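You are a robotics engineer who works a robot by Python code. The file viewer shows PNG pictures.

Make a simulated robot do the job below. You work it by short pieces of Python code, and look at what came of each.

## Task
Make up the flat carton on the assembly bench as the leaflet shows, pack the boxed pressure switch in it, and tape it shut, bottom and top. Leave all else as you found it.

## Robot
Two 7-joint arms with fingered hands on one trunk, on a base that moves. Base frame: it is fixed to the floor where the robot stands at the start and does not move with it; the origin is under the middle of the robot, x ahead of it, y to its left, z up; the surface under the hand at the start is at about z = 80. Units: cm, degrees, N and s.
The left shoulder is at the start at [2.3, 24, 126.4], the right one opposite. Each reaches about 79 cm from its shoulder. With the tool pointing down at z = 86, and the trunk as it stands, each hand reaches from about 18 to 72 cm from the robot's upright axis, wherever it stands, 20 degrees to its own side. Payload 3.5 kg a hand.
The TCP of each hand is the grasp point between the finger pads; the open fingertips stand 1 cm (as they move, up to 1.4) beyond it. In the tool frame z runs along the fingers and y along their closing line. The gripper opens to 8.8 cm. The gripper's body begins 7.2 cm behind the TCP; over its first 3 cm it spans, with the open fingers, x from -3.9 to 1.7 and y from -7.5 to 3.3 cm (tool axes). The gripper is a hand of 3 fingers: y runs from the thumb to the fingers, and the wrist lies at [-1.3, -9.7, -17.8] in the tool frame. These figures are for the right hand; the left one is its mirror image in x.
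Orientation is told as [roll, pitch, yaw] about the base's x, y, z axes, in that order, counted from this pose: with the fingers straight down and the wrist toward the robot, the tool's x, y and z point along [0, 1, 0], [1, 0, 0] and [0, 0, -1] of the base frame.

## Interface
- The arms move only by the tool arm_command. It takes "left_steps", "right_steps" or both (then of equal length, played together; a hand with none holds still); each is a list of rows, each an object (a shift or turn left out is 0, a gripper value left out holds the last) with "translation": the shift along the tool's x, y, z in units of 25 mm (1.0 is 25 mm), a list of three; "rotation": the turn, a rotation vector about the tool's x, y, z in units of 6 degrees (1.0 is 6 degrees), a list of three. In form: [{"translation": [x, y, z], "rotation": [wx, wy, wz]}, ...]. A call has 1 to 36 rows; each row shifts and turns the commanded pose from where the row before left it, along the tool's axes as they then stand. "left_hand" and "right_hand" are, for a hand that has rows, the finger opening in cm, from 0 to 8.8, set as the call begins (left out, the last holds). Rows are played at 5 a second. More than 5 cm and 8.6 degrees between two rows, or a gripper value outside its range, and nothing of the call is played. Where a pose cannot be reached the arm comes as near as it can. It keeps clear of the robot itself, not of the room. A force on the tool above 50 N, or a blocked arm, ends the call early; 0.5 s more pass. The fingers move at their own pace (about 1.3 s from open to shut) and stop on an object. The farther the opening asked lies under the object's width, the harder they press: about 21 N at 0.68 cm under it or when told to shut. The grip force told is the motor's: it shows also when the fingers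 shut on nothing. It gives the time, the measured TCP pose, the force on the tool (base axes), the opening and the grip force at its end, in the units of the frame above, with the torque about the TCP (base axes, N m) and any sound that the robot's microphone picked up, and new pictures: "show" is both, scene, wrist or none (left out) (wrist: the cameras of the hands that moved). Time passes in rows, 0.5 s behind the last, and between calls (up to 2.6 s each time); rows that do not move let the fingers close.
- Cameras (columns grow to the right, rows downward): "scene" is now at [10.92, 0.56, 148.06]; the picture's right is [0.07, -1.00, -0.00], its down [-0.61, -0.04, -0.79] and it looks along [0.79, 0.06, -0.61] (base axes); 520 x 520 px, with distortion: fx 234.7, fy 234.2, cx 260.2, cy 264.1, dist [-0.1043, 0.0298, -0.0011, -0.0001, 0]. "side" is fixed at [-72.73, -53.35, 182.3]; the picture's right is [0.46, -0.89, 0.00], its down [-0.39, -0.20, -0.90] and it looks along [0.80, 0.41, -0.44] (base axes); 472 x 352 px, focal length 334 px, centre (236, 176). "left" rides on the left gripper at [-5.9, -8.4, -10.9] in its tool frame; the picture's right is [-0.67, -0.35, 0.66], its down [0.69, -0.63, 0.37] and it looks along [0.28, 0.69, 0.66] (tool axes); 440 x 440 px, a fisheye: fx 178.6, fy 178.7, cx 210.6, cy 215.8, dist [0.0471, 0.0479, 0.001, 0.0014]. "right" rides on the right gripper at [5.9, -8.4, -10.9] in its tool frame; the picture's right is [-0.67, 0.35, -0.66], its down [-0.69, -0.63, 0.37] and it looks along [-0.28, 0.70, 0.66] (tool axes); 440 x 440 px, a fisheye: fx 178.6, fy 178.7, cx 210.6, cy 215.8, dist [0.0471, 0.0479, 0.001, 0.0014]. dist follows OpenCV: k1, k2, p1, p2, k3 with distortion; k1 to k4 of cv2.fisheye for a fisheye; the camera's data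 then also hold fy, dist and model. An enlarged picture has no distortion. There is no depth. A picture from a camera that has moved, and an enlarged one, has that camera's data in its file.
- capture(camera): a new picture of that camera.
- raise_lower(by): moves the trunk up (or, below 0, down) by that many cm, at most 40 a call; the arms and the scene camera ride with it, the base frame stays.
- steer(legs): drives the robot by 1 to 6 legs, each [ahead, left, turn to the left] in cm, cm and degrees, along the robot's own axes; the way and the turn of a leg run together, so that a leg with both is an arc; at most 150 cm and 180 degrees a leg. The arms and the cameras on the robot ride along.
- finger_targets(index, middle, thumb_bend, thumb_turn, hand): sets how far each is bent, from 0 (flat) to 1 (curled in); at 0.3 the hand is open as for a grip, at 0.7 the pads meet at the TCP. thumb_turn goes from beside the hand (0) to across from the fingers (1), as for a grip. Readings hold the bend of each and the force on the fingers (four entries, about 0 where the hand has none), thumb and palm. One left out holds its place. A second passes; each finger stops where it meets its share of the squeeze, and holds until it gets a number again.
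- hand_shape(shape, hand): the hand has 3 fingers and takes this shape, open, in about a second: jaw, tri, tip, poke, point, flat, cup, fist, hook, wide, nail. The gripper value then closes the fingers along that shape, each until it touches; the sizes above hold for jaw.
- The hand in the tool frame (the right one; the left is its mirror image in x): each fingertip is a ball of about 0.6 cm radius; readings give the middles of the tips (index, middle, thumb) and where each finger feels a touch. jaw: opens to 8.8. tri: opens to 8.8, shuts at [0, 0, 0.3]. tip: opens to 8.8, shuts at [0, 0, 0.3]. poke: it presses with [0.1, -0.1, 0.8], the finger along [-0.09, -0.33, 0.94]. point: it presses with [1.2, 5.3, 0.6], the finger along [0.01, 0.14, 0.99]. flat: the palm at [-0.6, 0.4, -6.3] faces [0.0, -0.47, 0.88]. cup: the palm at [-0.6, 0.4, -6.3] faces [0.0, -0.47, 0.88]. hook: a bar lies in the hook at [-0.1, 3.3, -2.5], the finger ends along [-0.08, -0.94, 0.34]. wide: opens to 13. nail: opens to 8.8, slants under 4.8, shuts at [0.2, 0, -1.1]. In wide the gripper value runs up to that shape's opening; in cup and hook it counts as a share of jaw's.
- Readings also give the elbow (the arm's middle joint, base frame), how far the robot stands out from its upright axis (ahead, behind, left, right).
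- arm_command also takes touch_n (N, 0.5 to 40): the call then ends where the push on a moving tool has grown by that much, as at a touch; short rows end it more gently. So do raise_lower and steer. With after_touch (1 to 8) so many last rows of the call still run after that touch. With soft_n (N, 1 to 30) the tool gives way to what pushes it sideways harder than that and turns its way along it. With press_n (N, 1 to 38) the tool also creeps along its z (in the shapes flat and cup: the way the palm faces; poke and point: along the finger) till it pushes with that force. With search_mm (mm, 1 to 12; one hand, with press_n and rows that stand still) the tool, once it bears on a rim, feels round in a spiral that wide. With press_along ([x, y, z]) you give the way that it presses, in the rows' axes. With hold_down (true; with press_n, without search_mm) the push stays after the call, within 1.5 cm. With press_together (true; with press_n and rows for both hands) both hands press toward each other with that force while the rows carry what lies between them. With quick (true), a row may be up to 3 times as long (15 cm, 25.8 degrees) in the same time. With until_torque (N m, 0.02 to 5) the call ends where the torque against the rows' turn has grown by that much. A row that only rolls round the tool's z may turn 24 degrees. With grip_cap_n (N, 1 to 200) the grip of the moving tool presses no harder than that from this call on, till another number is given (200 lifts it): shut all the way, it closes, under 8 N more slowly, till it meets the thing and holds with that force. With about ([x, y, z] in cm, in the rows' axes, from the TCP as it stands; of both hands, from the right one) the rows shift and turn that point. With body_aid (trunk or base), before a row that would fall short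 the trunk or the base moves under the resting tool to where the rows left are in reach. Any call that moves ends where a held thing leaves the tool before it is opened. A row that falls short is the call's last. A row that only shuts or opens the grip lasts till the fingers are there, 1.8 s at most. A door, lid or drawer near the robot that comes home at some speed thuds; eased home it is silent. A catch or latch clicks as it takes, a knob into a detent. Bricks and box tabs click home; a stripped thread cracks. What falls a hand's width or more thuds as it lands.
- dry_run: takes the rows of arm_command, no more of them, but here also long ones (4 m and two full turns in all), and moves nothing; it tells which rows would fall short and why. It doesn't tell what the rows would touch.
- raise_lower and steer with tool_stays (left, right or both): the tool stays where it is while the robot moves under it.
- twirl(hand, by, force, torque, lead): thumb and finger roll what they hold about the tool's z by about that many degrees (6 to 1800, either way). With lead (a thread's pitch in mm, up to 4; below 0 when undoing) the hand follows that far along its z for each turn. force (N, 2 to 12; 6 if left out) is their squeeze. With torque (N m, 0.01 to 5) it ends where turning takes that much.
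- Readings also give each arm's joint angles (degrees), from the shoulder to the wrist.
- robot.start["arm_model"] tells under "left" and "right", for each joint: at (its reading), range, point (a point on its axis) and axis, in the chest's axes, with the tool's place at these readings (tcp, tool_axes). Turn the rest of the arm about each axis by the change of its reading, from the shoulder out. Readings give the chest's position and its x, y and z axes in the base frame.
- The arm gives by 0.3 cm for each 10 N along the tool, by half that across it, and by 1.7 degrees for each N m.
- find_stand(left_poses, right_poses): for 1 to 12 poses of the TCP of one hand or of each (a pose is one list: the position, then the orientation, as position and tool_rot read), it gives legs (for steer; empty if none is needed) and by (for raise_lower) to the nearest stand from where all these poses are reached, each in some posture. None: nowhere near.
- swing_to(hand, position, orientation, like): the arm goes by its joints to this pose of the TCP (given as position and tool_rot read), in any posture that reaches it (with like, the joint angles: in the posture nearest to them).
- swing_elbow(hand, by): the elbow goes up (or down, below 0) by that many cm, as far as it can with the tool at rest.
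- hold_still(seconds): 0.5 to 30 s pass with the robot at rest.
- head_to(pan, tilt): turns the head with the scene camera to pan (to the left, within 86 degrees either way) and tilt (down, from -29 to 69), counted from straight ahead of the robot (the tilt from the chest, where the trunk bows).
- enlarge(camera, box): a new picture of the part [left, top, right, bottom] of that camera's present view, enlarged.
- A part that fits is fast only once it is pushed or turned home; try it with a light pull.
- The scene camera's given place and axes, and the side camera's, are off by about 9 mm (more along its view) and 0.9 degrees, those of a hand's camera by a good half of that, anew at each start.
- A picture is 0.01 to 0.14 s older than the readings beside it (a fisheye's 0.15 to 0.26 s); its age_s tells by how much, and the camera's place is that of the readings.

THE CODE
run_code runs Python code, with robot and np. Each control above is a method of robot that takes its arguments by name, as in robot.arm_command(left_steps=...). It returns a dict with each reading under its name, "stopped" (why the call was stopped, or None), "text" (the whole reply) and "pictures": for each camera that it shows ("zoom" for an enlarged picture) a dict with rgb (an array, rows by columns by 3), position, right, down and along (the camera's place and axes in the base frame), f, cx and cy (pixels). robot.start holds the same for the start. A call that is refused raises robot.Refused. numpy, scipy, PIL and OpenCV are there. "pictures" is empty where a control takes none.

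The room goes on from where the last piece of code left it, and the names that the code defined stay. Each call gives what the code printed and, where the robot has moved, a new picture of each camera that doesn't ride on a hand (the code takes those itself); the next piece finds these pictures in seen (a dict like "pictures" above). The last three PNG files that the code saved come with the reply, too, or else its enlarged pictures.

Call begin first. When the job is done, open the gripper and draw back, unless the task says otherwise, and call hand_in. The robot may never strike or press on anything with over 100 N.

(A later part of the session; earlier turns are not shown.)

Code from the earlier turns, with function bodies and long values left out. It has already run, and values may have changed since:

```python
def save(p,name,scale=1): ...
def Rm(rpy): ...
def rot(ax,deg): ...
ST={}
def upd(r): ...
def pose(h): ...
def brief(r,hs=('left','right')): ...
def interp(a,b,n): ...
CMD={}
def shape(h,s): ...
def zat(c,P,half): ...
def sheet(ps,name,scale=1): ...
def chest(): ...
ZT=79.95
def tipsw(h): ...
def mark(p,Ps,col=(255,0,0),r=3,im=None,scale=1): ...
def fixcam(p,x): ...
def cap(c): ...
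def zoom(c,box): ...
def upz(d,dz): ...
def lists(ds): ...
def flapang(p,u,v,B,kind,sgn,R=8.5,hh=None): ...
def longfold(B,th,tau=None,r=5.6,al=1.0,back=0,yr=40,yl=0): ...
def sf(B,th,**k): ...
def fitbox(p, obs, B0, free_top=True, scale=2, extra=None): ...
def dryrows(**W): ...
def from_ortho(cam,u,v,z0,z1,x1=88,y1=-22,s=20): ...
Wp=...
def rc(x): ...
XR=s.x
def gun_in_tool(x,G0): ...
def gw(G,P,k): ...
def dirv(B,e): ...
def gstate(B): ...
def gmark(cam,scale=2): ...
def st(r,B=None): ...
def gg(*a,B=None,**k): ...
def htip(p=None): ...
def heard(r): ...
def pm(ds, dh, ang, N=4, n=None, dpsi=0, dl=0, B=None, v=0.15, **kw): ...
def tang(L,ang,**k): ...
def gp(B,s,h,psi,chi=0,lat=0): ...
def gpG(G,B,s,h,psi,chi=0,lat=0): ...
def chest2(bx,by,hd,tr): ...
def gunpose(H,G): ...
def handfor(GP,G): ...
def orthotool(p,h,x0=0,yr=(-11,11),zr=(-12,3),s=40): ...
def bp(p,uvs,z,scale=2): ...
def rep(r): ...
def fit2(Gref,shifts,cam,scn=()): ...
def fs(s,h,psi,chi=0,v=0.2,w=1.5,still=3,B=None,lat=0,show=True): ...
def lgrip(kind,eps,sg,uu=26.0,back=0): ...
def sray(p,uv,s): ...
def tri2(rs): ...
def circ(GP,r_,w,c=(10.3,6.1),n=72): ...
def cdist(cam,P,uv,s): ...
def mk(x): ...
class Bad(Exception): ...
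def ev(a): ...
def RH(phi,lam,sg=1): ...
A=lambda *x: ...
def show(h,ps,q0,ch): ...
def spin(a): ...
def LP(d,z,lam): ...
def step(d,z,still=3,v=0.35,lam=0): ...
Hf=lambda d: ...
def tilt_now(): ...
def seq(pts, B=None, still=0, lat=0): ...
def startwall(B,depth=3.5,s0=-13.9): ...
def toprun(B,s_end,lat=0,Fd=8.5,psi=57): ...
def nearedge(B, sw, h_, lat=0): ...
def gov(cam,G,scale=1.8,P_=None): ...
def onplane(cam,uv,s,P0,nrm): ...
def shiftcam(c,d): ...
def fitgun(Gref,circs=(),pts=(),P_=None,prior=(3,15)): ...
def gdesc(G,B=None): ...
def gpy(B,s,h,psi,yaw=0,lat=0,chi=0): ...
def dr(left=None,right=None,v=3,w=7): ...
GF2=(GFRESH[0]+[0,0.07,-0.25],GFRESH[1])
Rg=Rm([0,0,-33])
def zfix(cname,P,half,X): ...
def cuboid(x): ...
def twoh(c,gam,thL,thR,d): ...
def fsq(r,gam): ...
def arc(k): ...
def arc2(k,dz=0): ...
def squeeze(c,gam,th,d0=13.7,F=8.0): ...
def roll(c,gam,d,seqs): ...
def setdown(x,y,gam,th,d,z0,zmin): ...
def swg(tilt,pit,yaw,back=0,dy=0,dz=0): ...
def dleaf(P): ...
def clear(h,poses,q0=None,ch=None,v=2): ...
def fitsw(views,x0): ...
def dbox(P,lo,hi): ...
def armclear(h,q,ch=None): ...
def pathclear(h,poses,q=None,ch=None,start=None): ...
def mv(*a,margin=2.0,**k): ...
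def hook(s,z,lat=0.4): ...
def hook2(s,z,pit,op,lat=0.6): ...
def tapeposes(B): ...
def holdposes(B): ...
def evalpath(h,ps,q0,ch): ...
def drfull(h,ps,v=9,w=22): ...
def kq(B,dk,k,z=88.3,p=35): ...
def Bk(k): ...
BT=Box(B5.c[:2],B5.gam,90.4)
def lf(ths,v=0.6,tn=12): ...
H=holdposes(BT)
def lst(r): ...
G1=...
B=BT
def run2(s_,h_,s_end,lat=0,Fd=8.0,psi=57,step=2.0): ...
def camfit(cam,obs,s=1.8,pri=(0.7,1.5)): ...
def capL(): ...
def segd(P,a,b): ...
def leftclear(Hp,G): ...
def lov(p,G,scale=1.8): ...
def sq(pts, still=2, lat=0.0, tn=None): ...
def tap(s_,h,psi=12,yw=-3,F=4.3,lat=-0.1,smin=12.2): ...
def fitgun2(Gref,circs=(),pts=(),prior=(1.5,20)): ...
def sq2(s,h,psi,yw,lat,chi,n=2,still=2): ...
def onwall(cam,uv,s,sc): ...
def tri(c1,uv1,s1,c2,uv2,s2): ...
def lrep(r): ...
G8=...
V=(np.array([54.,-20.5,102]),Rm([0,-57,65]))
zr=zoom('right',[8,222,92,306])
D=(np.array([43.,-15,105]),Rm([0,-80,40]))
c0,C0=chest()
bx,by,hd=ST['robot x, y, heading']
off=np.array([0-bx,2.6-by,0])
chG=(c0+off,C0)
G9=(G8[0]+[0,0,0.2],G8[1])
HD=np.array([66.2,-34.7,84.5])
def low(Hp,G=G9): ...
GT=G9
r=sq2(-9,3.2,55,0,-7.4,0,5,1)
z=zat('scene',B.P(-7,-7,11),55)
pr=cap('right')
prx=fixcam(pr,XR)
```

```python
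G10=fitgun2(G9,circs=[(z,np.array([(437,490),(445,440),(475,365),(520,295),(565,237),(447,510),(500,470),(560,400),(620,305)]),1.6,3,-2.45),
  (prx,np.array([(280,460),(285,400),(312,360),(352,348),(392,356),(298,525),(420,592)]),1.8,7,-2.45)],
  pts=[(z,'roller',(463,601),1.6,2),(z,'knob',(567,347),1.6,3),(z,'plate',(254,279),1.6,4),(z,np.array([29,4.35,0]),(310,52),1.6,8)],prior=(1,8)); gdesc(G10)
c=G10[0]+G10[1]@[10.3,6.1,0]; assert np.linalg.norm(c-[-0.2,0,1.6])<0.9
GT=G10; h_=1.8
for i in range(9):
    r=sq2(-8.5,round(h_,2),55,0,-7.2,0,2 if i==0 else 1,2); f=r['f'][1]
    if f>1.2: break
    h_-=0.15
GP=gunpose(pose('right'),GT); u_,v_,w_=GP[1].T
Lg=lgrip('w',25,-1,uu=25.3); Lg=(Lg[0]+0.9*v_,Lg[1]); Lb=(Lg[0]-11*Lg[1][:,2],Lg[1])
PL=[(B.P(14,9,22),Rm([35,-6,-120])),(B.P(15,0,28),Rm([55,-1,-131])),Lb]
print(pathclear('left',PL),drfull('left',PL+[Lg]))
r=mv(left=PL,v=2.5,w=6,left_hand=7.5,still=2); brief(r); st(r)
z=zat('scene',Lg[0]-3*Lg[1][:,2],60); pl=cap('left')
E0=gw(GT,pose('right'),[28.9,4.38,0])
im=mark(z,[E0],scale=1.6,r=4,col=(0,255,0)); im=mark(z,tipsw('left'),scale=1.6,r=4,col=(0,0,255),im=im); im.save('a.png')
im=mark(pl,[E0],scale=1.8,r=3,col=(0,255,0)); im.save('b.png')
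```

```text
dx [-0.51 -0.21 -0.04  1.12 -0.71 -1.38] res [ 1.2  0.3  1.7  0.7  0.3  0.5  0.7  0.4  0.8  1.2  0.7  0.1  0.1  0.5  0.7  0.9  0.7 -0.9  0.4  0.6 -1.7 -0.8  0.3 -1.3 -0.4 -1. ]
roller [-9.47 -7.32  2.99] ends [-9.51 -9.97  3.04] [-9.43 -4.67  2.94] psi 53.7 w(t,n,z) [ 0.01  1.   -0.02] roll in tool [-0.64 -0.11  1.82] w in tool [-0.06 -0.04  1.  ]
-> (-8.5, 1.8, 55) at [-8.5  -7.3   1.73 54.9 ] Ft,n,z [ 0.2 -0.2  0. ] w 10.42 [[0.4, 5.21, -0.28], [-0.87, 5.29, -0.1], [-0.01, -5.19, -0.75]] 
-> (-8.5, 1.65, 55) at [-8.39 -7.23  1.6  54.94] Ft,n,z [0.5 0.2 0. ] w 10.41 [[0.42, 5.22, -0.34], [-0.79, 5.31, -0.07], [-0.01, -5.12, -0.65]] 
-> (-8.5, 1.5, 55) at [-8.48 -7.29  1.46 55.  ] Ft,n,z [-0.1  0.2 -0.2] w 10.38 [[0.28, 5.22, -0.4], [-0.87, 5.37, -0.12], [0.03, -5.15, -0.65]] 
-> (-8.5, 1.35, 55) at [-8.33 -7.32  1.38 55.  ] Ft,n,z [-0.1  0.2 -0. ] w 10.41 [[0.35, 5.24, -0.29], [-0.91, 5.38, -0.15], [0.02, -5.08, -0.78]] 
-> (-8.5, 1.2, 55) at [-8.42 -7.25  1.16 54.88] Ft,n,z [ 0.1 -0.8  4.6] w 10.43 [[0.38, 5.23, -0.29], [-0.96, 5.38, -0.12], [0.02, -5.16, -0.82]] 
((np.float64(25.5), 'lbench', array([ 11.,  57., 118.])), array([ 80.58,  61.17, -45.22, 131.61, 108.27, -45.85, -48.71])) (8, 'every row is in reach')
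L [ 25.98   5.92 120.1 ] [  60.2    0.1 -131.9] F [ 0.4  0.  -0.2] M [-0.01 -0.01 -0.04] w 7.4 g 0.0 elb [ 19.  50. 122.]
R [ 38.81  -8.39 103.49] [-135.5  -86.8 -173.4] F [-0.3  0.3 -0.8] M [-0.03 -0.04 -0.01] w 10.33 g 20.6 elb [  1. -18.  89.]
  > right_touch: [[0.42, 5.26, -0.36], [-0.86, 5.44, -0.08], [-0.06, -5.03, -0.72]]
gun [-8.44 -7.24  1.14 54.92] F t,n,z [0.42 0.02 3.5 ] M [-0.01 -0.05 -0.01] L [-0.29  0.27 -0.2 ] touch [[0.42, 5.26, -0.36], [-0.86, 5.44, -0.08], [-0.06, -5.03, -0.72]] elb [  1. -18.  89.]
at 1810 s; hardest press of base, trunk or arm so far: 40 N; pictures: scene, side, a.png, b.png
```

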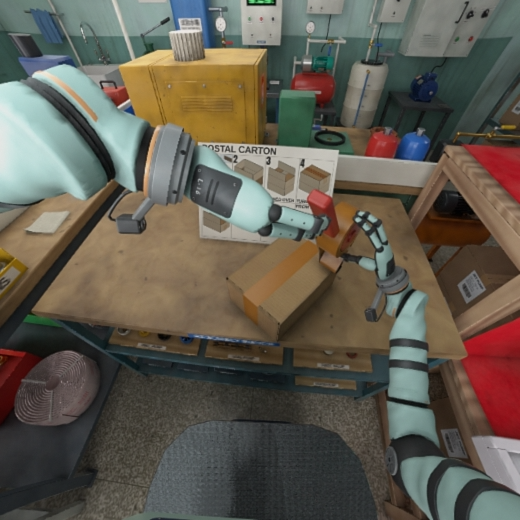

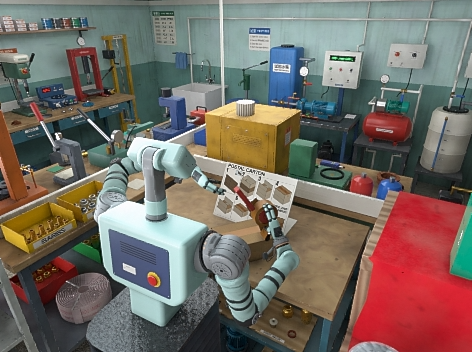

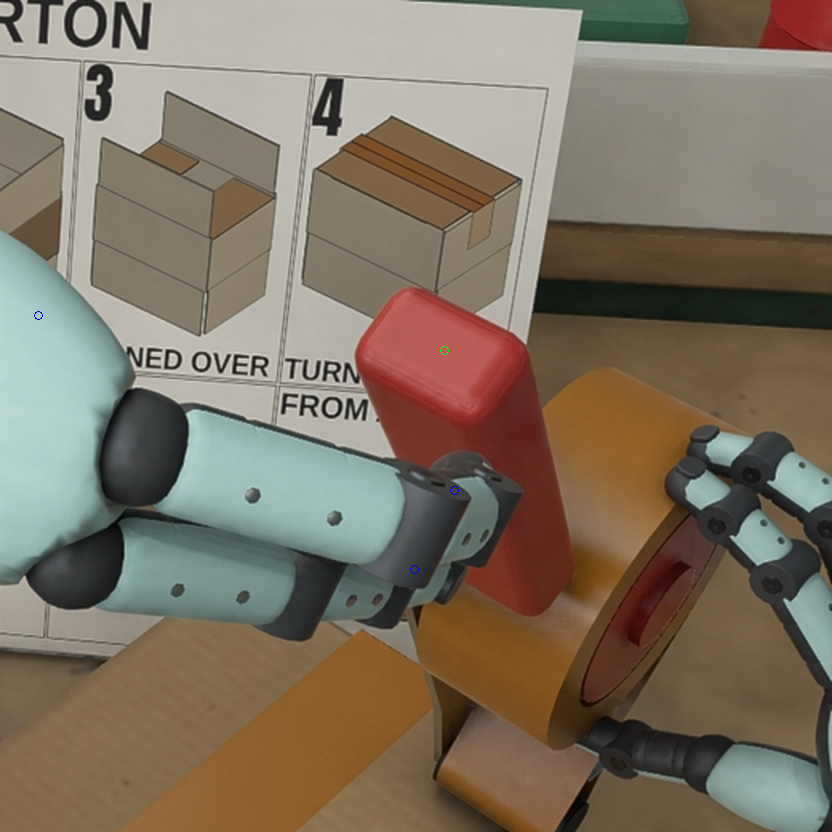

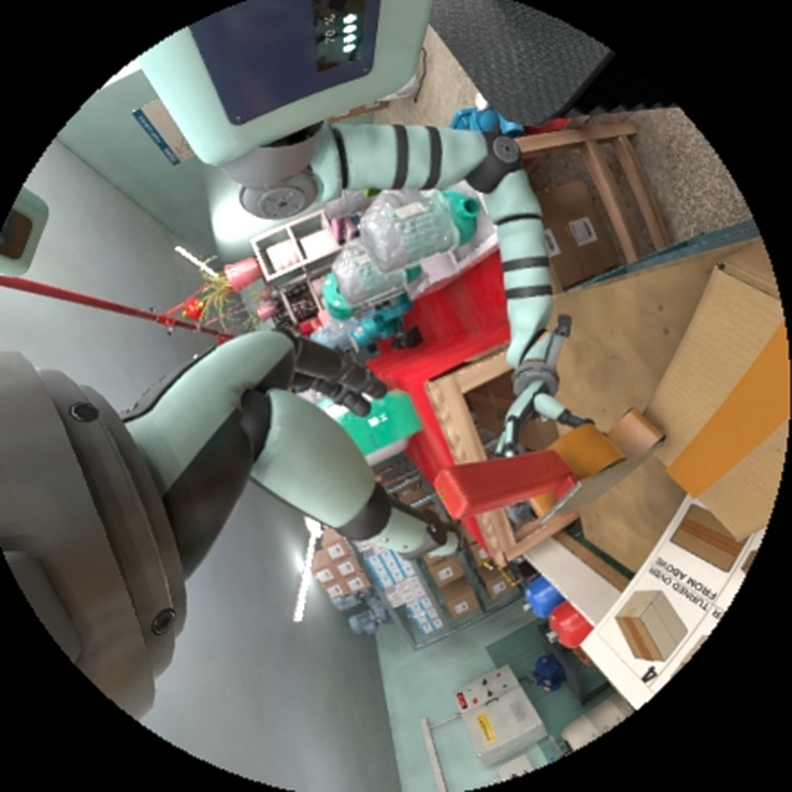

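```python
r=mv(left=Lg,v=1.0,touch_n=2.5,still=1); assert not r['stopped']
r=upd(robot.arm_command(left_steps=[{}]*4,left_hand=4.2)); lrep(r)
r=upd(robot.arm_command(left_steps=[{}]*8,left_hand=0,grip_cap_n=6)); lrep(r); st(r)
r=upd(robot.arm_command(left_steps=[{}]*5,left_hand=0,grip_cap_n=200)); lrep(r); st(r)
pl=cap('left'); save(pl,'b.png',1.8)
```

```text
L w 4.13 [0.1, 0.1, 0.1, 0.0, 0.0, 0.0] tips [[-0.48, 2.71, 0.32], [0.92, 2.7, 0.28], [0.02, -2.75, 0.29]] touch None F [0.6, 0.5, 0.1] None
L w 2.93 [3.5, 2.3, 0.0, 0.1, 5.5, 0.0] tips [[-0.53, 2.0, 0.31], [0.89, 2.11, 0.3], [-0.01, -2.23, 0.28]] touch [[-0.54, 1.58, 0.31], [0.89, 1.65, 0.32], [0.02, -1.77, 0.35]] F [-0.3, -0.7, 0.1] None
gun [-8.52 -7.29  1.2  54.81] F t,n,z [0.47 0.66 5.9 ] M [-0.05 -0.11  0.01] L [-0.25 -0.72  0.1 ] touch [[0.47, 5.4, -0.29], [-0.86, 5.37, -0.13], [0.07, -5.1, -0.74]] elb [  1. -18.  89.]
L w 2.55 [13.9, 6.9, 0.0, 0.1, 20.7, 0.0] tips [[-0.53, 2.0, 0.31], [0.92, 1.98, 0.37], [-0.11, -2.09, 0.19]] touch [[-0.56, 1.71, 0.22], [0.85, 1.71, 0.29], [-0.1, -1.74, 0.29]] F [0.1, -0.5, -0.3] None
gun [-8.51 -7.32  1.19 54.8 ] F t,n,z [ 0.3  -0.55  5.2 ] M [-0.04 -0.09 -0.02] L [-0.41 -0.3  -0.3 ] touch [[0.4, 5.24, -0.34], [-0.94, 5.41, -0.09], [0.0, -5.05, -0.68]] elb [  1. -18.  89.]
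at 1821 s; hardest press of base, trunk or arm so far: 40 N; pictures: scene, side, b.png
```

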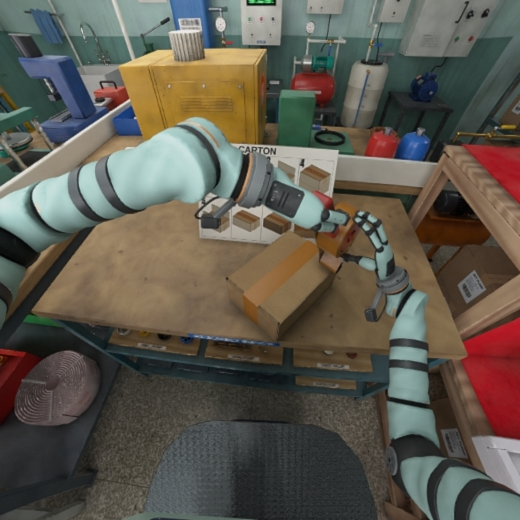

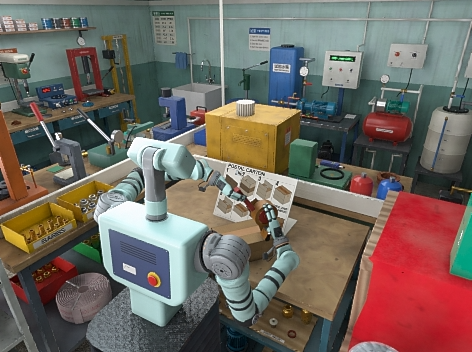

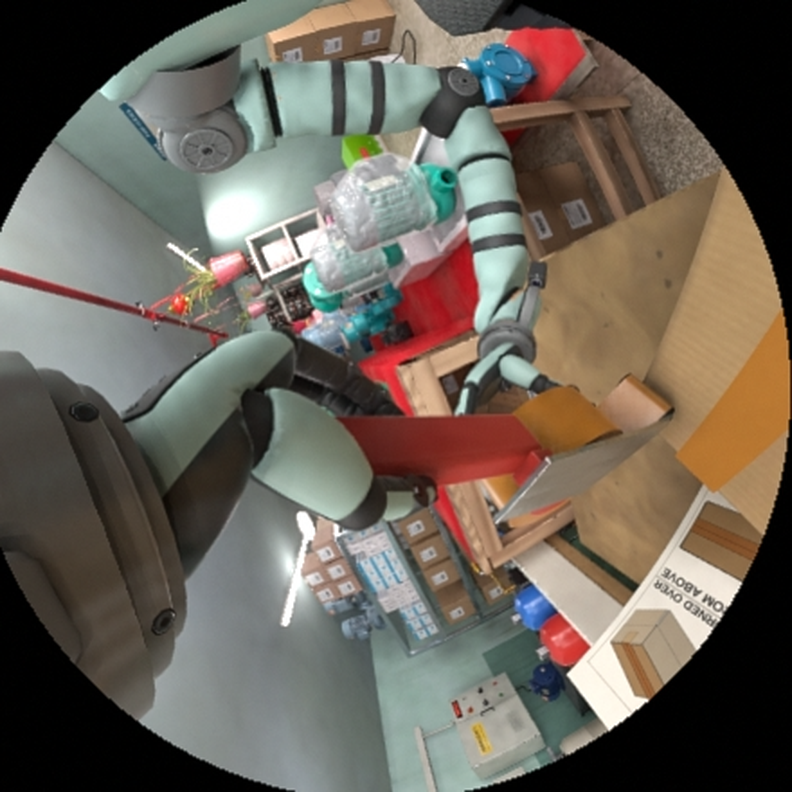

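```python
assert ST['left_finger forces'][4]>14
GP=gunpose(pose('right'),GT); GPr=(GP[0]+[0,0,0.05],GP[1])
r=upd(robot.arm_command(right_steps=[{}]*5,right_hand=12.6)); CMD.clear(); rep(r); lrep(r); print(heard(r))
Hn=handfor(GPr,GF2)
r=mv(right=Hn,v=0.4,w=2,touch_n=2.5,still=2); rep(r); lrep(r)
z=zat('scene',B.P(-7,-7,10),50); pr=cap('right')
gov(z,GF2,1.6).save('a.png'); gov(pr,GF2).save('b.png')
```

```text
w 12.58 [0.0, 0.0, 0.1, 0.0, 0.0, 0.0] tips [[0.6, 6.84, -1.15], [-0.87, 6.89, -0.88], [-0.05, -6.9, -1.1]] touch None F [0.9, 0.4, -0.9] [38.88, -8.46, 103.68]
L w 2.54 [13.7, 7.2, 0.0, 0.0, 20.7, 0.0] tips [[-0.6, 1.97, 0.36], [0.92, 1.98, 0.37], [-0.11, -2.09, 0.19]] touch [[-0.53, 1.73, 0.33], [0.82, 1.64, 0.3], [-0.16, -1.69, 0.2]] F [0.4, -0.1, -0.4] None

w 12.58 [0.0, 0.1, 0.0, 0.1, 0.0, 0.0] tips [[0.6, 6.84, -1.15], [-0.87, 6.89, -0.88], [-0.05, -6.9, -1.1]] touch None F [-0.2, -0.3, 0.1] [39.48, -8.23, 103.32]
L w 2.54 [13.6, 7.1, 0.1, 0.1, 20.6, 0.1] tips [[-0.6, 1.97, 0.36], [0.92, 1.98, 0.37], [-0.11, -2.09, 0.19]] touch [[-0.59, 1.7, 0.33], [0.77, 1.72, 0.33], [-0.06, -1.68, 0.21]] F [-0.3, 0.3, 0.1] None
at 1825 s; hardest press of base, trunk or arm so far: 40 N; pictures: scene, side, a.png, b.png
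```

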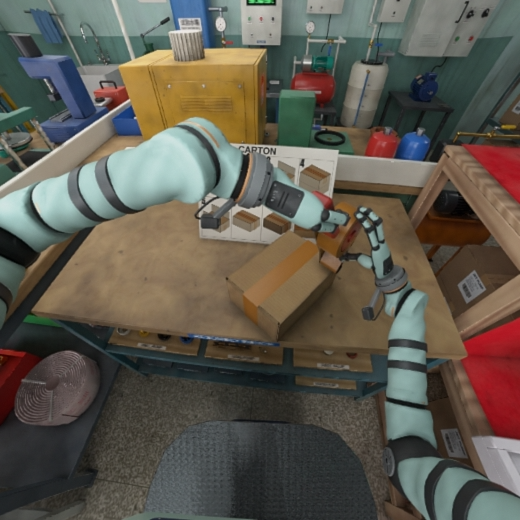

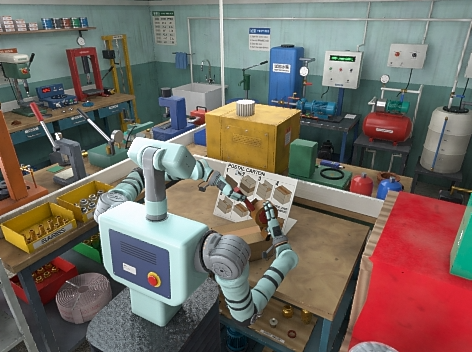

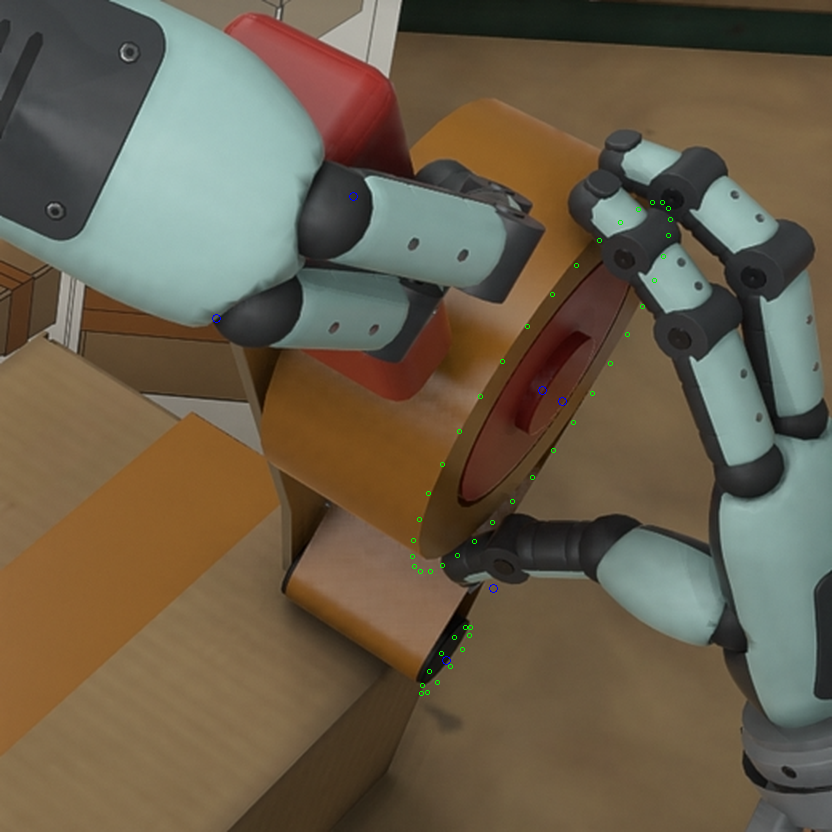

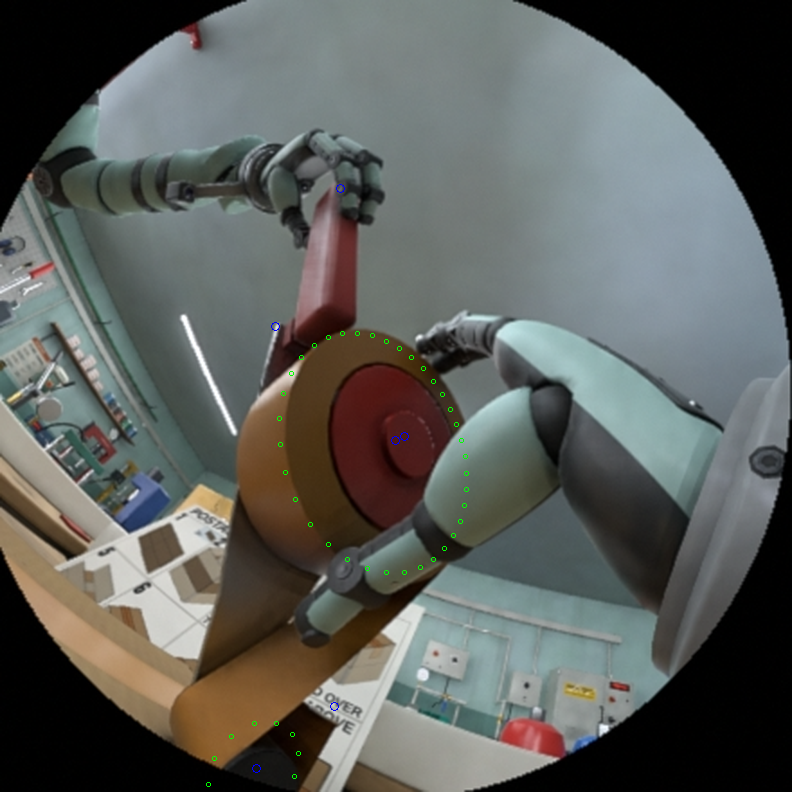

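```python
r=upd(robot.arm_command(right_steps=[{'translation':[-0.18/2.5,0,-0.03/2.5]},{},{},{}],right_hand=11.7)); rep(r)
r=upd(robot.arm_command(right_steps=[{}]*8,right_hand=0)); rep(r); lrep(r); CMD.clear(); print(heard(r))
ff=r['right_finger forces']; assert ff[4]>14 and ff[0]+ff[1]>14 and r['right_gripper_width']>10.2
GT=GF2
r=upd(robot.arm_command(left_steps=[{}]*5,left_hand=7.5)); rep(r); print(heard(r))
r=mv(left=Lb,v=1.5,touch_n=3); st(r)
r=mv(left=[(B.P(15,2,28),Rm([55,-1,-131])),(np.array([33.,24,110]),Rm([15,-15,-95]))],v=2.5,w=6)
R_=pose('right'); r=mv(right=[(R_[0]+[0,0,2.5],R_[1]),(np.array([43.,-15,106]),Rm([0,-83,40]))],v=1.5,still=1); brief(r); rep(r); print(np.round(r['right_joint angles']))
pr=cap('right'); gov(pr,GF2).save('b.png'); z=zat('scene',BT.P(0,0,-3),62); save(z,'a.png',1.6)
```

```text
w 11.45 [3.1, 0.4, 0.1, 0.0, 1.8, 0.1] tips [[0.53, 6.14, -0.5], [-0.89, 6.09, -0.52], [-0.04, -5.98, -0.4]] touch [[0.56, 5.64, -1.06], [-0.74, 5.48, -0.54], [-0.19, -4.97, -1.17]] F [-0.5, -0.1, 1.7] [39.62, -8.31, 103.39]
w 10.71 [11.5, 7.6, 0.0, 0.0, 15.6, 0.0] tips [[0.51, 5.94, -0.37], [-0.89, 5.85, -0.17], [0.01, -5.44, -0.25]] touch [[0.51, 5.43, -0.96], [-0.91, 5.47, -0.2], [-0.09, -5.04, -1.03]] F [0.2, -0.1, 4.1] [39.63, -8.32, 103.42]
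L w 2.55 [13.3, 7.1, 0.0, 0.0, 20.9, 0.1] tips [[-0.6, 1.97, 0.36], [0.8, 2.0, 0.35], [-0.08, -2.03, 0.22]] touch [[-0.58, 1.68, 0.33], [0.74, 1.55, 0.33], [-0.06, -1.79, 0.29]] F [0.1, 0.5, 0.3] None

w 10.65 [11.5, 7.1, 0.0, 0.1, 14.6, 0.0] tips [[0.5, 5.76, -0.4], [-0.98, 5.78, -0.05], [0.01, -5.44, -0.25]] touch [[0.45, 5.49, -1.01], [-0.75, 5.33, -0.1], [-0.08, -5.15, -0.98]] F [0.5, -0.3, 4.7] [39.73, -8.37, 103.49]

gun [-8.63 -7.43  1.33 54.31] F t,n,z [-0.55 -0.45 10.8 ] M [-0.03 -0.15 -0.01] L [0.19 0.64 0.3 ] touch [[0.48, 5.4, -0.89], [-0.88, 5.39, -0.15], [-0.01, -5.13, -1.07]] elb [  1. -17.  89.]
L [ 33.01  24.07 109.89] [ 14.9 -15.3 -94.8] F [-0.5 -0.2  0.5] M [-0.01  0.04  0.01] w 7.86 g 0.1 elb [ 10.  58. 121.]
R [ 43.15 -15.08 105.88] [  1.9 -82.4  37.9] F [ 1.   1.1 -4.4] M [-0.04  0.02  0.01] w 10.4 g 21.5 elb [  2. -23.  90.]
  > right_touch: [[0.52, 5.25, -0.71], [-0.84, 5.19, -0.03], [-0.09, -5.32, -1.19]]
w 10.4 [9.4, 7.4, 0.0, 0.0, 20.4, 0.1] tips [[0.48, 5.52, -0.26], [-0.96, 5.51, 0.02], [0.03, -5.73, -0.29]] touch [[0.52, 5.25, -0.71], [-0.84, 5.19, -0.03], [-0.09, -5.32, -1.19]] F [1.0, 1.1, -4.4] [43.15, -15.08, 105.88]
[ 17.  12.  17.  99. 132. -53. -72.]
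at 1841 s; hardest press of base, trunk or arm so far: 40 N; pictures: scene, side, b.png, a.png
```

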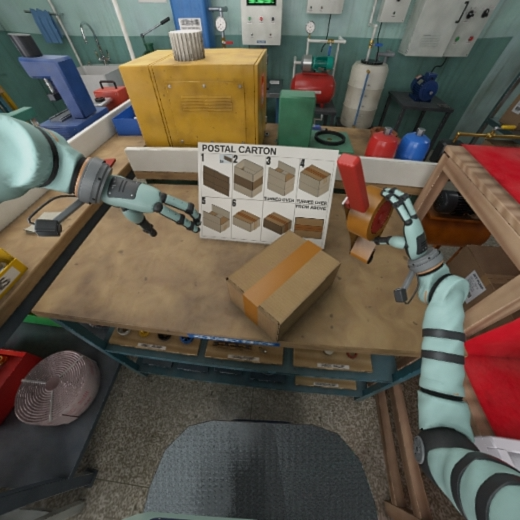

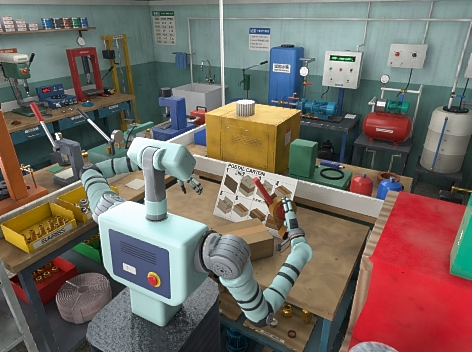

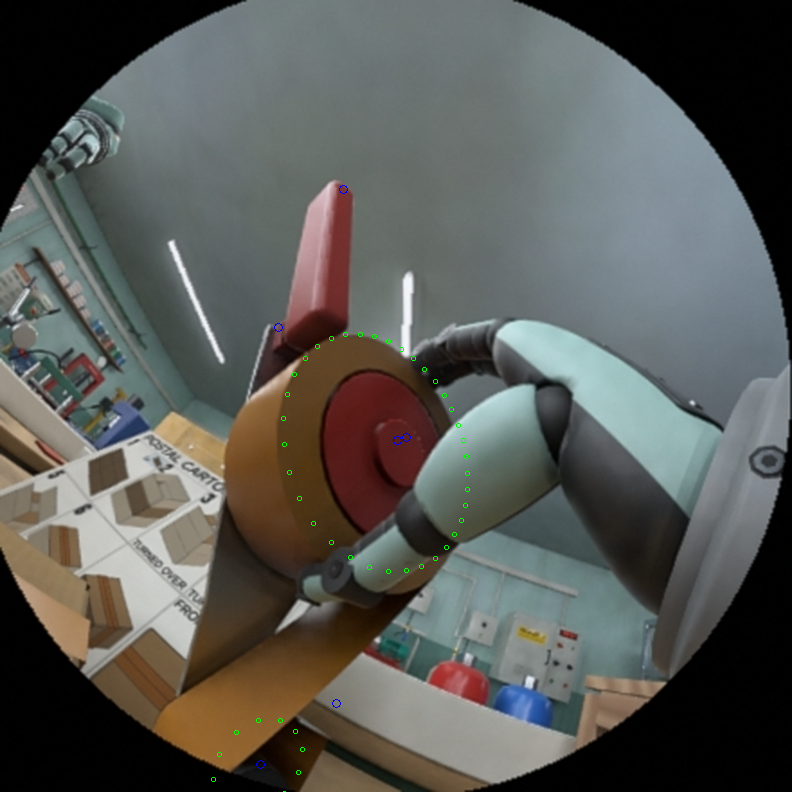

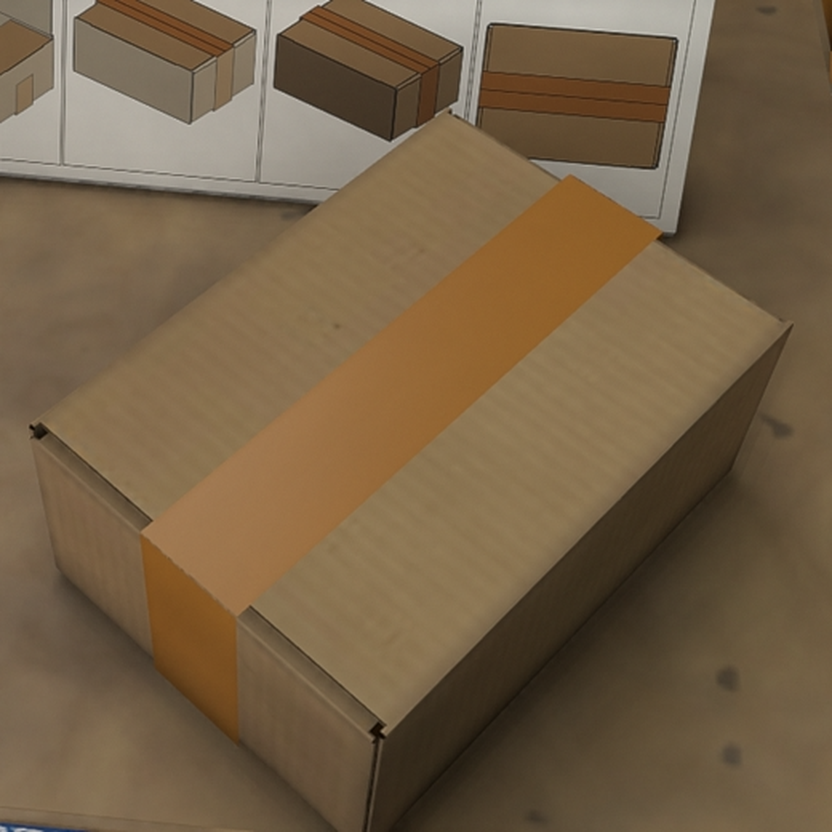

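```python
bx,by,hd=ST['robot x, y, heading']
d=rot('z',-hd)@np.array([0-bx,2.6-by,0])
r=upd(robot.steer(legs=[[float(d[0]),float(d[1]),-hd]])); CMD.clear(); brief(r); rep(r); print(r['robot x, y, heading'])
G11=(G1[0]+[0.2,0,0.1],GF2[1])
HD=np.array([66.3,-34.8,84.6])
paths=dict(
  b=[(np.array([57.,-25,104]),Rm([0,-70,28])),(np.array([61.,-30,100]),Rm([0,-52,8])),(np.array([64.5,-33.5,94.5]),Rm([0,-32,-14])),(np.array([66.,-34.6,89.8]),Rm([0,-14,-28])),(HD+[0,0,2],Rg),(HD,Rg)],
  c=[(np.array([56.,-24,106]),Rm([0,-62,42])),(np.array([59.,-29,102]),Rm([0,-40,25])),(np.array([63.,-33,95]),Rm([0,-22,-3])),(np.array([66.,-34.6,89.5]),Rm([0,-8,-25])),(HD+[0,0,2],Rg),(HD,Rg)])
for name,PD in paths.items():
    print(name,pathclear('right',PD)[0],drfull('right',PD,3,8),[low(p,G11) for p in PD]); show('right',PD,ST['right_joint angles'],chest())
```

```text
L [ 43.81  19.15 109.89] [ 14.8 -15.3 -94.7] F [ 0.1  0.  -0.2] M [-0.03  0.   -0.02] w 7.86 g 0.1 elb [ 20.  53. 121.]
R [ 53.99 -19.99 105.81] [  3.  -82.8  37. ] F [ 0.   0.9 -3.6] M [-0.09  0.02  0.  ] w 10.44 g 21.3 elb [ 13. -27.  90.]
  > right_touch: [[0.44, 5.17, -0.84], [-0.88, 5.13, -0.02], [-0.02, -5.32, -1.16]]
w 10.44 [8.8, 7.2, 0.1, 0.1, 19.8, 0.0] tips [[0.48, 5.52, -0.26], [-0.96, 5.51, 0.02], [0.09, -5.82, -0.34]] touch [[0.44, 5.17, -0.84], [-0.88, 5.13, -0.02], [-0.02, -5.32, -1.16]] F [0.0, 0.9, -3.6] [53.99, -19.99, 105.81]
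[-0.19, 2.72, -0.1]
b (np.float64(5.6), 'bench', array([ 19., -25.,  92.])) (17, 'every row is in reach') [(np.float64(10.2), np.float64(12.0)), (np.float64(7.1), np.float64(5.0)), (np.float64(4.1), np.float64(16.1)), (np.float64(2.8), np.float64(16.1)), (np.float64(2.3), np.float64(14.8)), (np.float64(0.3), np.float64(14.8))]
worst 0.0
   [ 57. -25. 104.] [ 16.  21.  14. 100. 112. -36. -62.] elb [ 13. -32.  92.]
   [ 61. -30. 100.] [ 20.  19.  14. 101.  51. -37. -11.] elb [ 15. -31.  92.]
   [ 64. -34.  94.] [ 35.   3.  26.  91.  13. -57.   9.] elb [ 22. -22.  94.]
   [ 66. -35.  90.] [ 48.   1.  35.  73.  -6. -69.  26.] elb [ 27. -20.  98.]
   [ 66. -35.  87.] [ 57.   6.  41.  55.  -8. -76.  34.] elb [ 30. -21. 102.]
   [ 66. -35.  85.] [ 56.   6.  40.  52.  -9. -72.  35.] elb [ 30. -22. 101.]
c (np.float64(1.0), 'rack', array([ 15., -44., 102.])) (19, 'every row is in reach') [(np.float64(12.4), np.float64(13.2)), (np.float64(10.5), np.float64(6.4)), (np.float64(6.4), np.float64(13.5)), (np.float64(3.8), np.float64(16.5)), (np.float64(2.3), np.float64(14.8)), (np.float64(0.3), np.float64(14.8))]
worst 0.0
   [ 56. -24. 106.] [ 20.  35.   9.  98. 121. -47. -49.] elb [ 15. -38.  96.]
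   [ 59. -29. 102.] [ 23.  54.  -5. 100.  79. -36.  -4.] elb [ 15. -44. 102.]
   [ 63. -33.  95.] [ 32.  41.  -7.  91.  43. -64.  39.] elb [ 20. -39. 100.]
   [ 66. -35.  90.] [ 45.  31.  -7.  69.  31. -79.  58.] elb [ 26. -33. 101.]
   [ 66. -35.  87.] [ 51.  28.  -6.  55.  30. -82.  62.] elb [ 29. -31. 102.]
   [ 66. -35.  85.] [ 51.  27.  -8.  52.  29. -78.  62.] elb [ 29. -31. 102.]
at 1843 s; hardest press of base, trunk or arm so far: 40 N; pictures: scene, side
```

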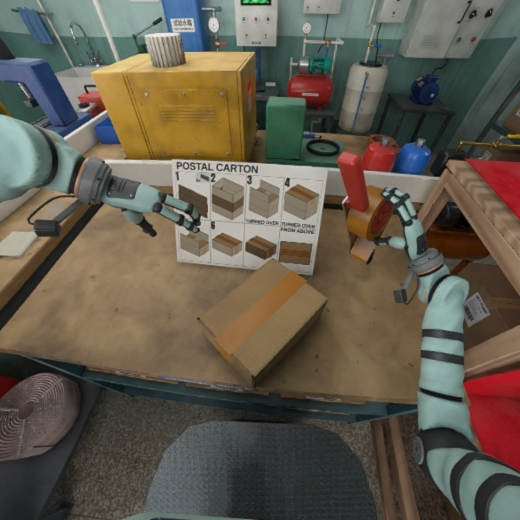

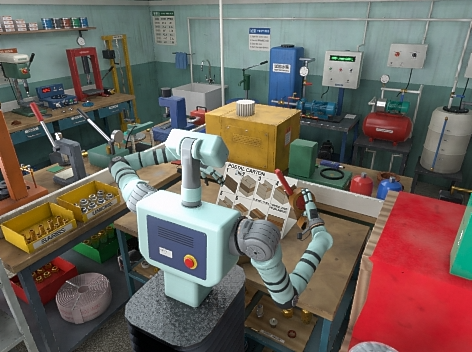

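```python
PD=[(np.array([54.,-26,104]),Rm([0,-70,26])),(np.array([58.5,-31,100]),Rm([0,-52,5])),(np.array([64.,-33.8,94.5]),Rm([0,-32,-16])),(np.array([66.,-34.6,89.8]),Rm([0,-14,-28])),(HD+[0,0,1.8],Rg)]
a=pose('right'); m=[]
for b in PD:
    m+=[low(p,G11) for p in interp(a,b,6)]; a=b
m=np.array(m); print('min bench, leaflet',m.min(0),pathclear('right',PD)[0]); assert m[:,1].min()>5.5 and m[:,0].min()>1.5
for seg in (PD[:2],PD[2:]):
    r=mv(right=seg,v=2.2,w=6); print(r['right_elbow'],armclear('right',r['right_joint angles']),np.round(r['right_joint angles'])); rep(r)
    assert r['right_gripper_width']>10
r=mv(right=(HD+[0,0,-0.6],Rg),v=0.4,touch_n=3.5,still=1); brief(r,['right']); rep(r)
z=zat('scene',Wp['hub'],45); im=mark(z,list(Wp.values()),scale=1.5,r=5,col=(0,0,255)); im.save('a.png'); pr=cap('right'); gov(pr,GF2).save('b.png')
```

```text
min bench, leaflet [2.1 6.6] (np.float64(5.3), 'bench', array([ 18., -23.,  92.]))
[13.19, -28.56, 90.45] (np.float64(6.5831410318356784), 'bench') [ 18.  14.  19. 108.  48. -43. -11.]
w 10.45 [9.0, 8.3, 0.0, 0.0, 19.8, 0.0] tips [[0.48, 5.52, -0.26], [-0.92, 5.6, -0.02], [-0.06, -5.71, -0.33]] touch [[0.42, 5.28, -0.66], [-0.99, 5.3, -0.02], [-0.08, -5.21, -1.07]] F [-0.5, -0.5, -4.7] [58.4, -31.03, 99.97]
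[29.24, -25.35, 100.75] (np.float64(10.515210750711699), 'leaflet') [ 52.  14.  22.  55.   8. -80.  46.]
w 10.49 [9.3, 8.3, 0.0, 0.1, 16.8, 0.1] tips [[0.51, 5.68, -0.41], [-0.92, 5.6, -0.02], [0.04, -5.75, -0.14]] touch [[0.39, 5.33, -0.58], [-0.91, 5.38, 0.0], [-0.01, -5.19, -1.01]] F [0.6, 0.3, -4.2] [66.56, -34.68, 86.47]
STOPPED: stopped in row 7 (right hand): the force on the tool changed by as much as was asked; the commanded pose now lies on the row's line, as far along as the tool got
R [ 66.26 -34.82  84.62] [  0.2  -0.4 -33.2] F [ 0.4  0.7 -0.8] M [-0.11 -0.09  0.  ] w 10.57 g 21.8 elb [ 29. -25. 101.]
  > right_touch: [[0.43, 5.35, -0.58], [-0.95, 5.26, -0.11], [0.03, -5.2, -1.02]]
STOPPED: stopped in row 7 (right hand): the force on the tool changed by as much as was asked; the commanded pose now lies on the row's line, as far along as the tool got
R [ 66.26 -34.82  84.62] [  0.2  -0.4 -33.2] F [ 0.4  0.7 -0.8] M [-0.11 -0.09  0.  ] w 10.57 g 21.8 elb [ 29. -25. 101.]
  > right_touch: [[0.43, 5.35, -0.58], [-0.95, 5.26, -0.11], [0.03, -5.2, -1.02]]
w 10.57 [8.5, 8.6, 0.0, 0.0, 15.7, 0.0] tips [[0.45, 5.8, -0.45], [-0.91, 5.71, -0.15], [-0.01, -5.6, -0.14]] touch [[0.43, 5.35, -0.58], [-0.95, 5.26, -0.11], [0.03, -5.2, -1.02]] F [0.4, 0.7, -0.8] [66.26, -34.82, 84.62]
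at 1850 s; hardest press of base, trunk or arm so far: 40 N; pictures: scene, side, a.png, b.png
```

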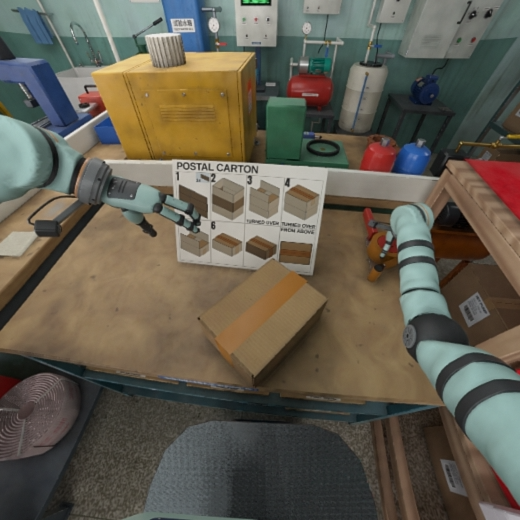

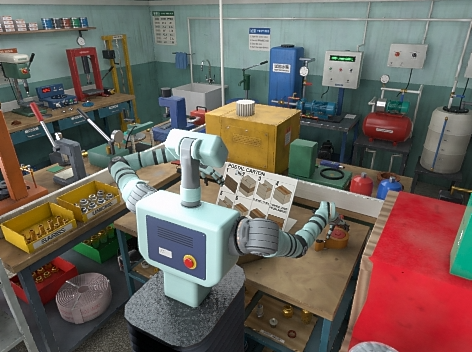

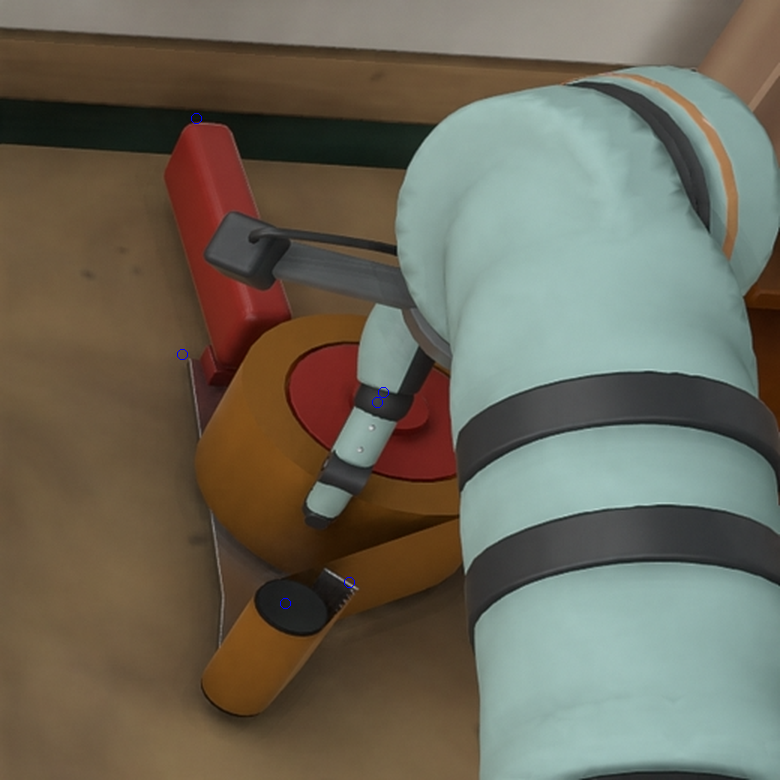

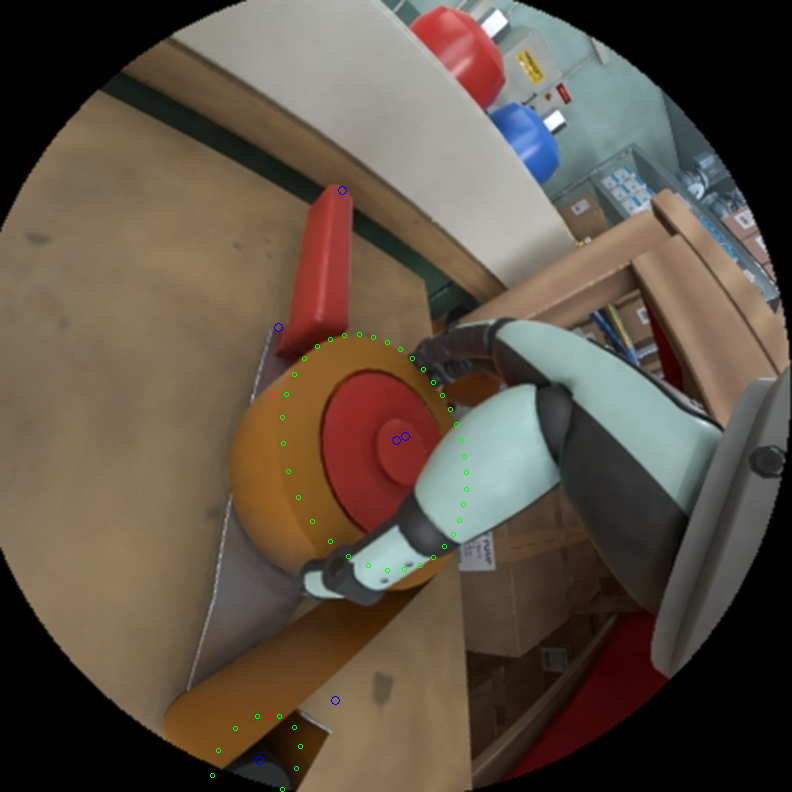

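```python
r=upd(robot.arm_command(right_steps=[{}]*5,right_hand=12.8)); CMD.clear(); rep(r); print(heard(r))
R_=pose('right')
r=mv(right=(R_[0]+[0,0,10],R_[1]),v=1.0,touch_n=3,still=1); brief(r,['right']); print(heard(r))
pr=cap('right'); im=mark(pr,list(Wp.values()),scale=1.8,r=5,col=(0,0,255)); im.save('b.png')
P_=[(np.array([52.,-30,104]),Rm([0,-10,-20])),(np.array([42.,-24,108]),Rm([0,-20,-5]))]
print(pathclear('right',P_)[0],dr(right=P_))
r=mv(right=P_,v=2.5,still=1); brief(r)
z=zat('scene',Wp['hub'],45); im=mark(z,list(Wp.values()),scale=1.5,r=5,col=(0,0,255)); im.save('a.png')
```

```text
w 12.87 [0.1, 0.1, 0.0, 0.0, 0.1, 0.1] tips [[0.5, 6.92, -1.22], [-0.82, 6.97, -0.98], [0.07, -7.01, -1.26]] touch None F [0.4, 0.1, -0.2] [66.29, -34.78, 84.65]

R [ 66.3  -34.68  94.61] [  0.2  -0.2 -33.1] F [-1.1 -0.2  0.3] M [ 0.01  0.06 -0.06] w 12.87 g 0.1 elb [ 31. -24. 103.]

(np.float64(3.4), 'rack', array([ 19., -43., 103.])) right hand would fall short: row 11 (row 11: joint 4 at its end (1 is at the shoulder); short by 1.3 cm and 2.0 degrees; another posture of the arm reaches the last pose;
Traceback (most recent call last):
  File "code371", line 7, in <module>
    r=mv(right=P_,v=2.5,still=1); brief(r)
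  File "code252", line 28, in mv
    return _mv0(*a,**k)
  File "code154", line 8, in mv
    if 'every row' not in d['text']: raise Bad('dry run: '+d['text'][:400])
                                     ^^^^^^^^^^^^^^^^^^^^^^^^^^^^^^^^^^^^^^
Bad: dry run: right hand would fall short: row 13 (row 13: joint 4 at its end (1 is at the shoulder); short by 1.3 cm and 2.0 degrees; another posture of the arm reaches the last pose; with body_aid the robot looks for a place from which the rows are in reach)
right fingertips at the last pose, as now bent (base frame): [[48.2, -24.2, 111.5], [48.2, -25.6, 111.4], [35.1, -23.5, 106.8]]
at 1857 s; hardest press of base, trunk or arm so far: 40 N; pictures: scene, side, b.png
```

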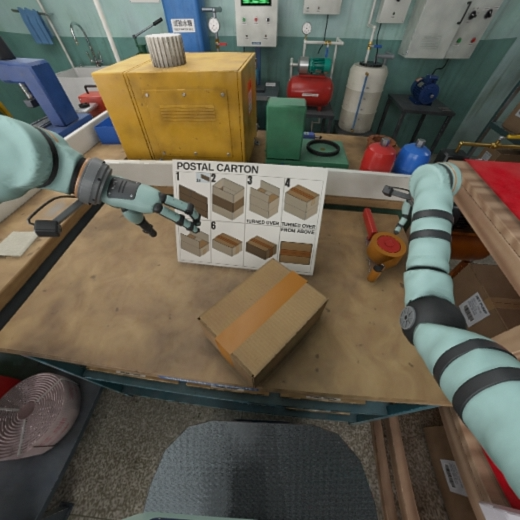

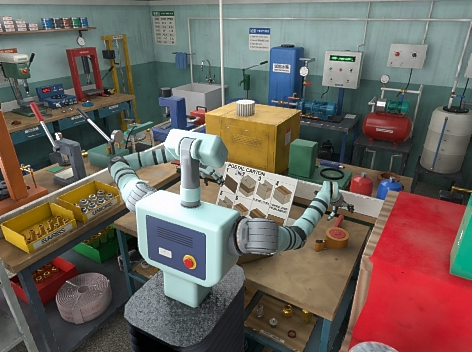

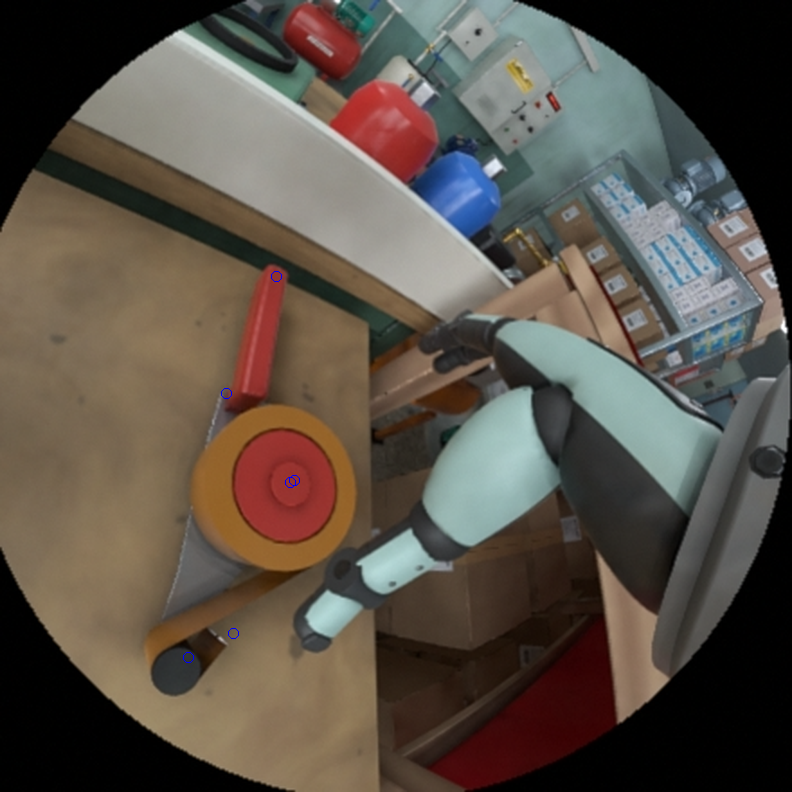

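```python
r=mv(right=(np.array([60.,-30,102]),Rm([0,-8,-28])),v=2,still=1)
r=upd(robot.steer(legs=[[-14,4,0]])); CMD.clear(); brief(r); print(r['robot x, y, heading'])
r=shape('right','jaw'); r=upd(robot.hold_still(seconds=3)); brief(r); print(heard(r), r['text'][-260:])
s0=robot.start['pictures']; print(list(s0))
sd=cap('side'); sheet([s0['side'],sd],'a.png',1.8)
sc=cap('scene'); sheet([s0['scene'],sc],'b.png',1.6)
z=zat('scene',np.array([52,-12,85]),95); im=mark(z,list(Wp.values()),scale=1.8,r=4,col=(0,0,255)); im=mark(z,[[57,-12.3,80],[60,31,80],[72,-12.2,106.7]],scale=1.8,r=5,im=im); im.save('c.png')
```

```text
L [ 29.75  23.32 109.79] [ 14.9 -15.2 -94.6] F [-0.7 -0.1 -0.4] M [-0.01 -0.01 -0.04] w 7.85 g 0.0 elb [  6.  57. 121.]
R [ 45.97 -26.13 102.05] [ -0.2  -7.9 -28.1] F [-1.   0.   0.1] M [-0.03  0.01  0.  ] w 12.87 g 0.1 elb [ 13. -20.  99.]
[-14.09, 7.05, -0.1]
L [ 29.71  23.34 109.85] [ 14.8 -15.2 -94.6] F [-1.  -0.9  0.2] M [0.02 0.   0.  ] w 7.85 g 0.0 elb [  6.  57. 121.]
R [ 45.97 -26.23 102.05] [ -0.2  -7.9 -28.1] F [ 0.1 -0.2 -0.7] M [ 0.01 -0.03  0.02] w 8.34 g 0.1 elb [ 13. -20.  99.]
  26.4, 56.8, 36.9]
chest position: [-13.78, 6.82, 118.82]
chest axes: [[0.995, -0.0038, -0.1001], [0.0037, 1.0, -0.0006], [0.1001, 0.0002, 0.995]]
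head pan, tilt: [2.9, 45.0]
hardest press of base, trunk or arm so far: 40 N
stops so far: 3, the hardest at 53 N
['scene', 'right', 'left', 'side']
at 1864 s; hardest press of base, trunk or arm so far: 40 N; pictures: scene, side, a.png, b.png, c.png
```

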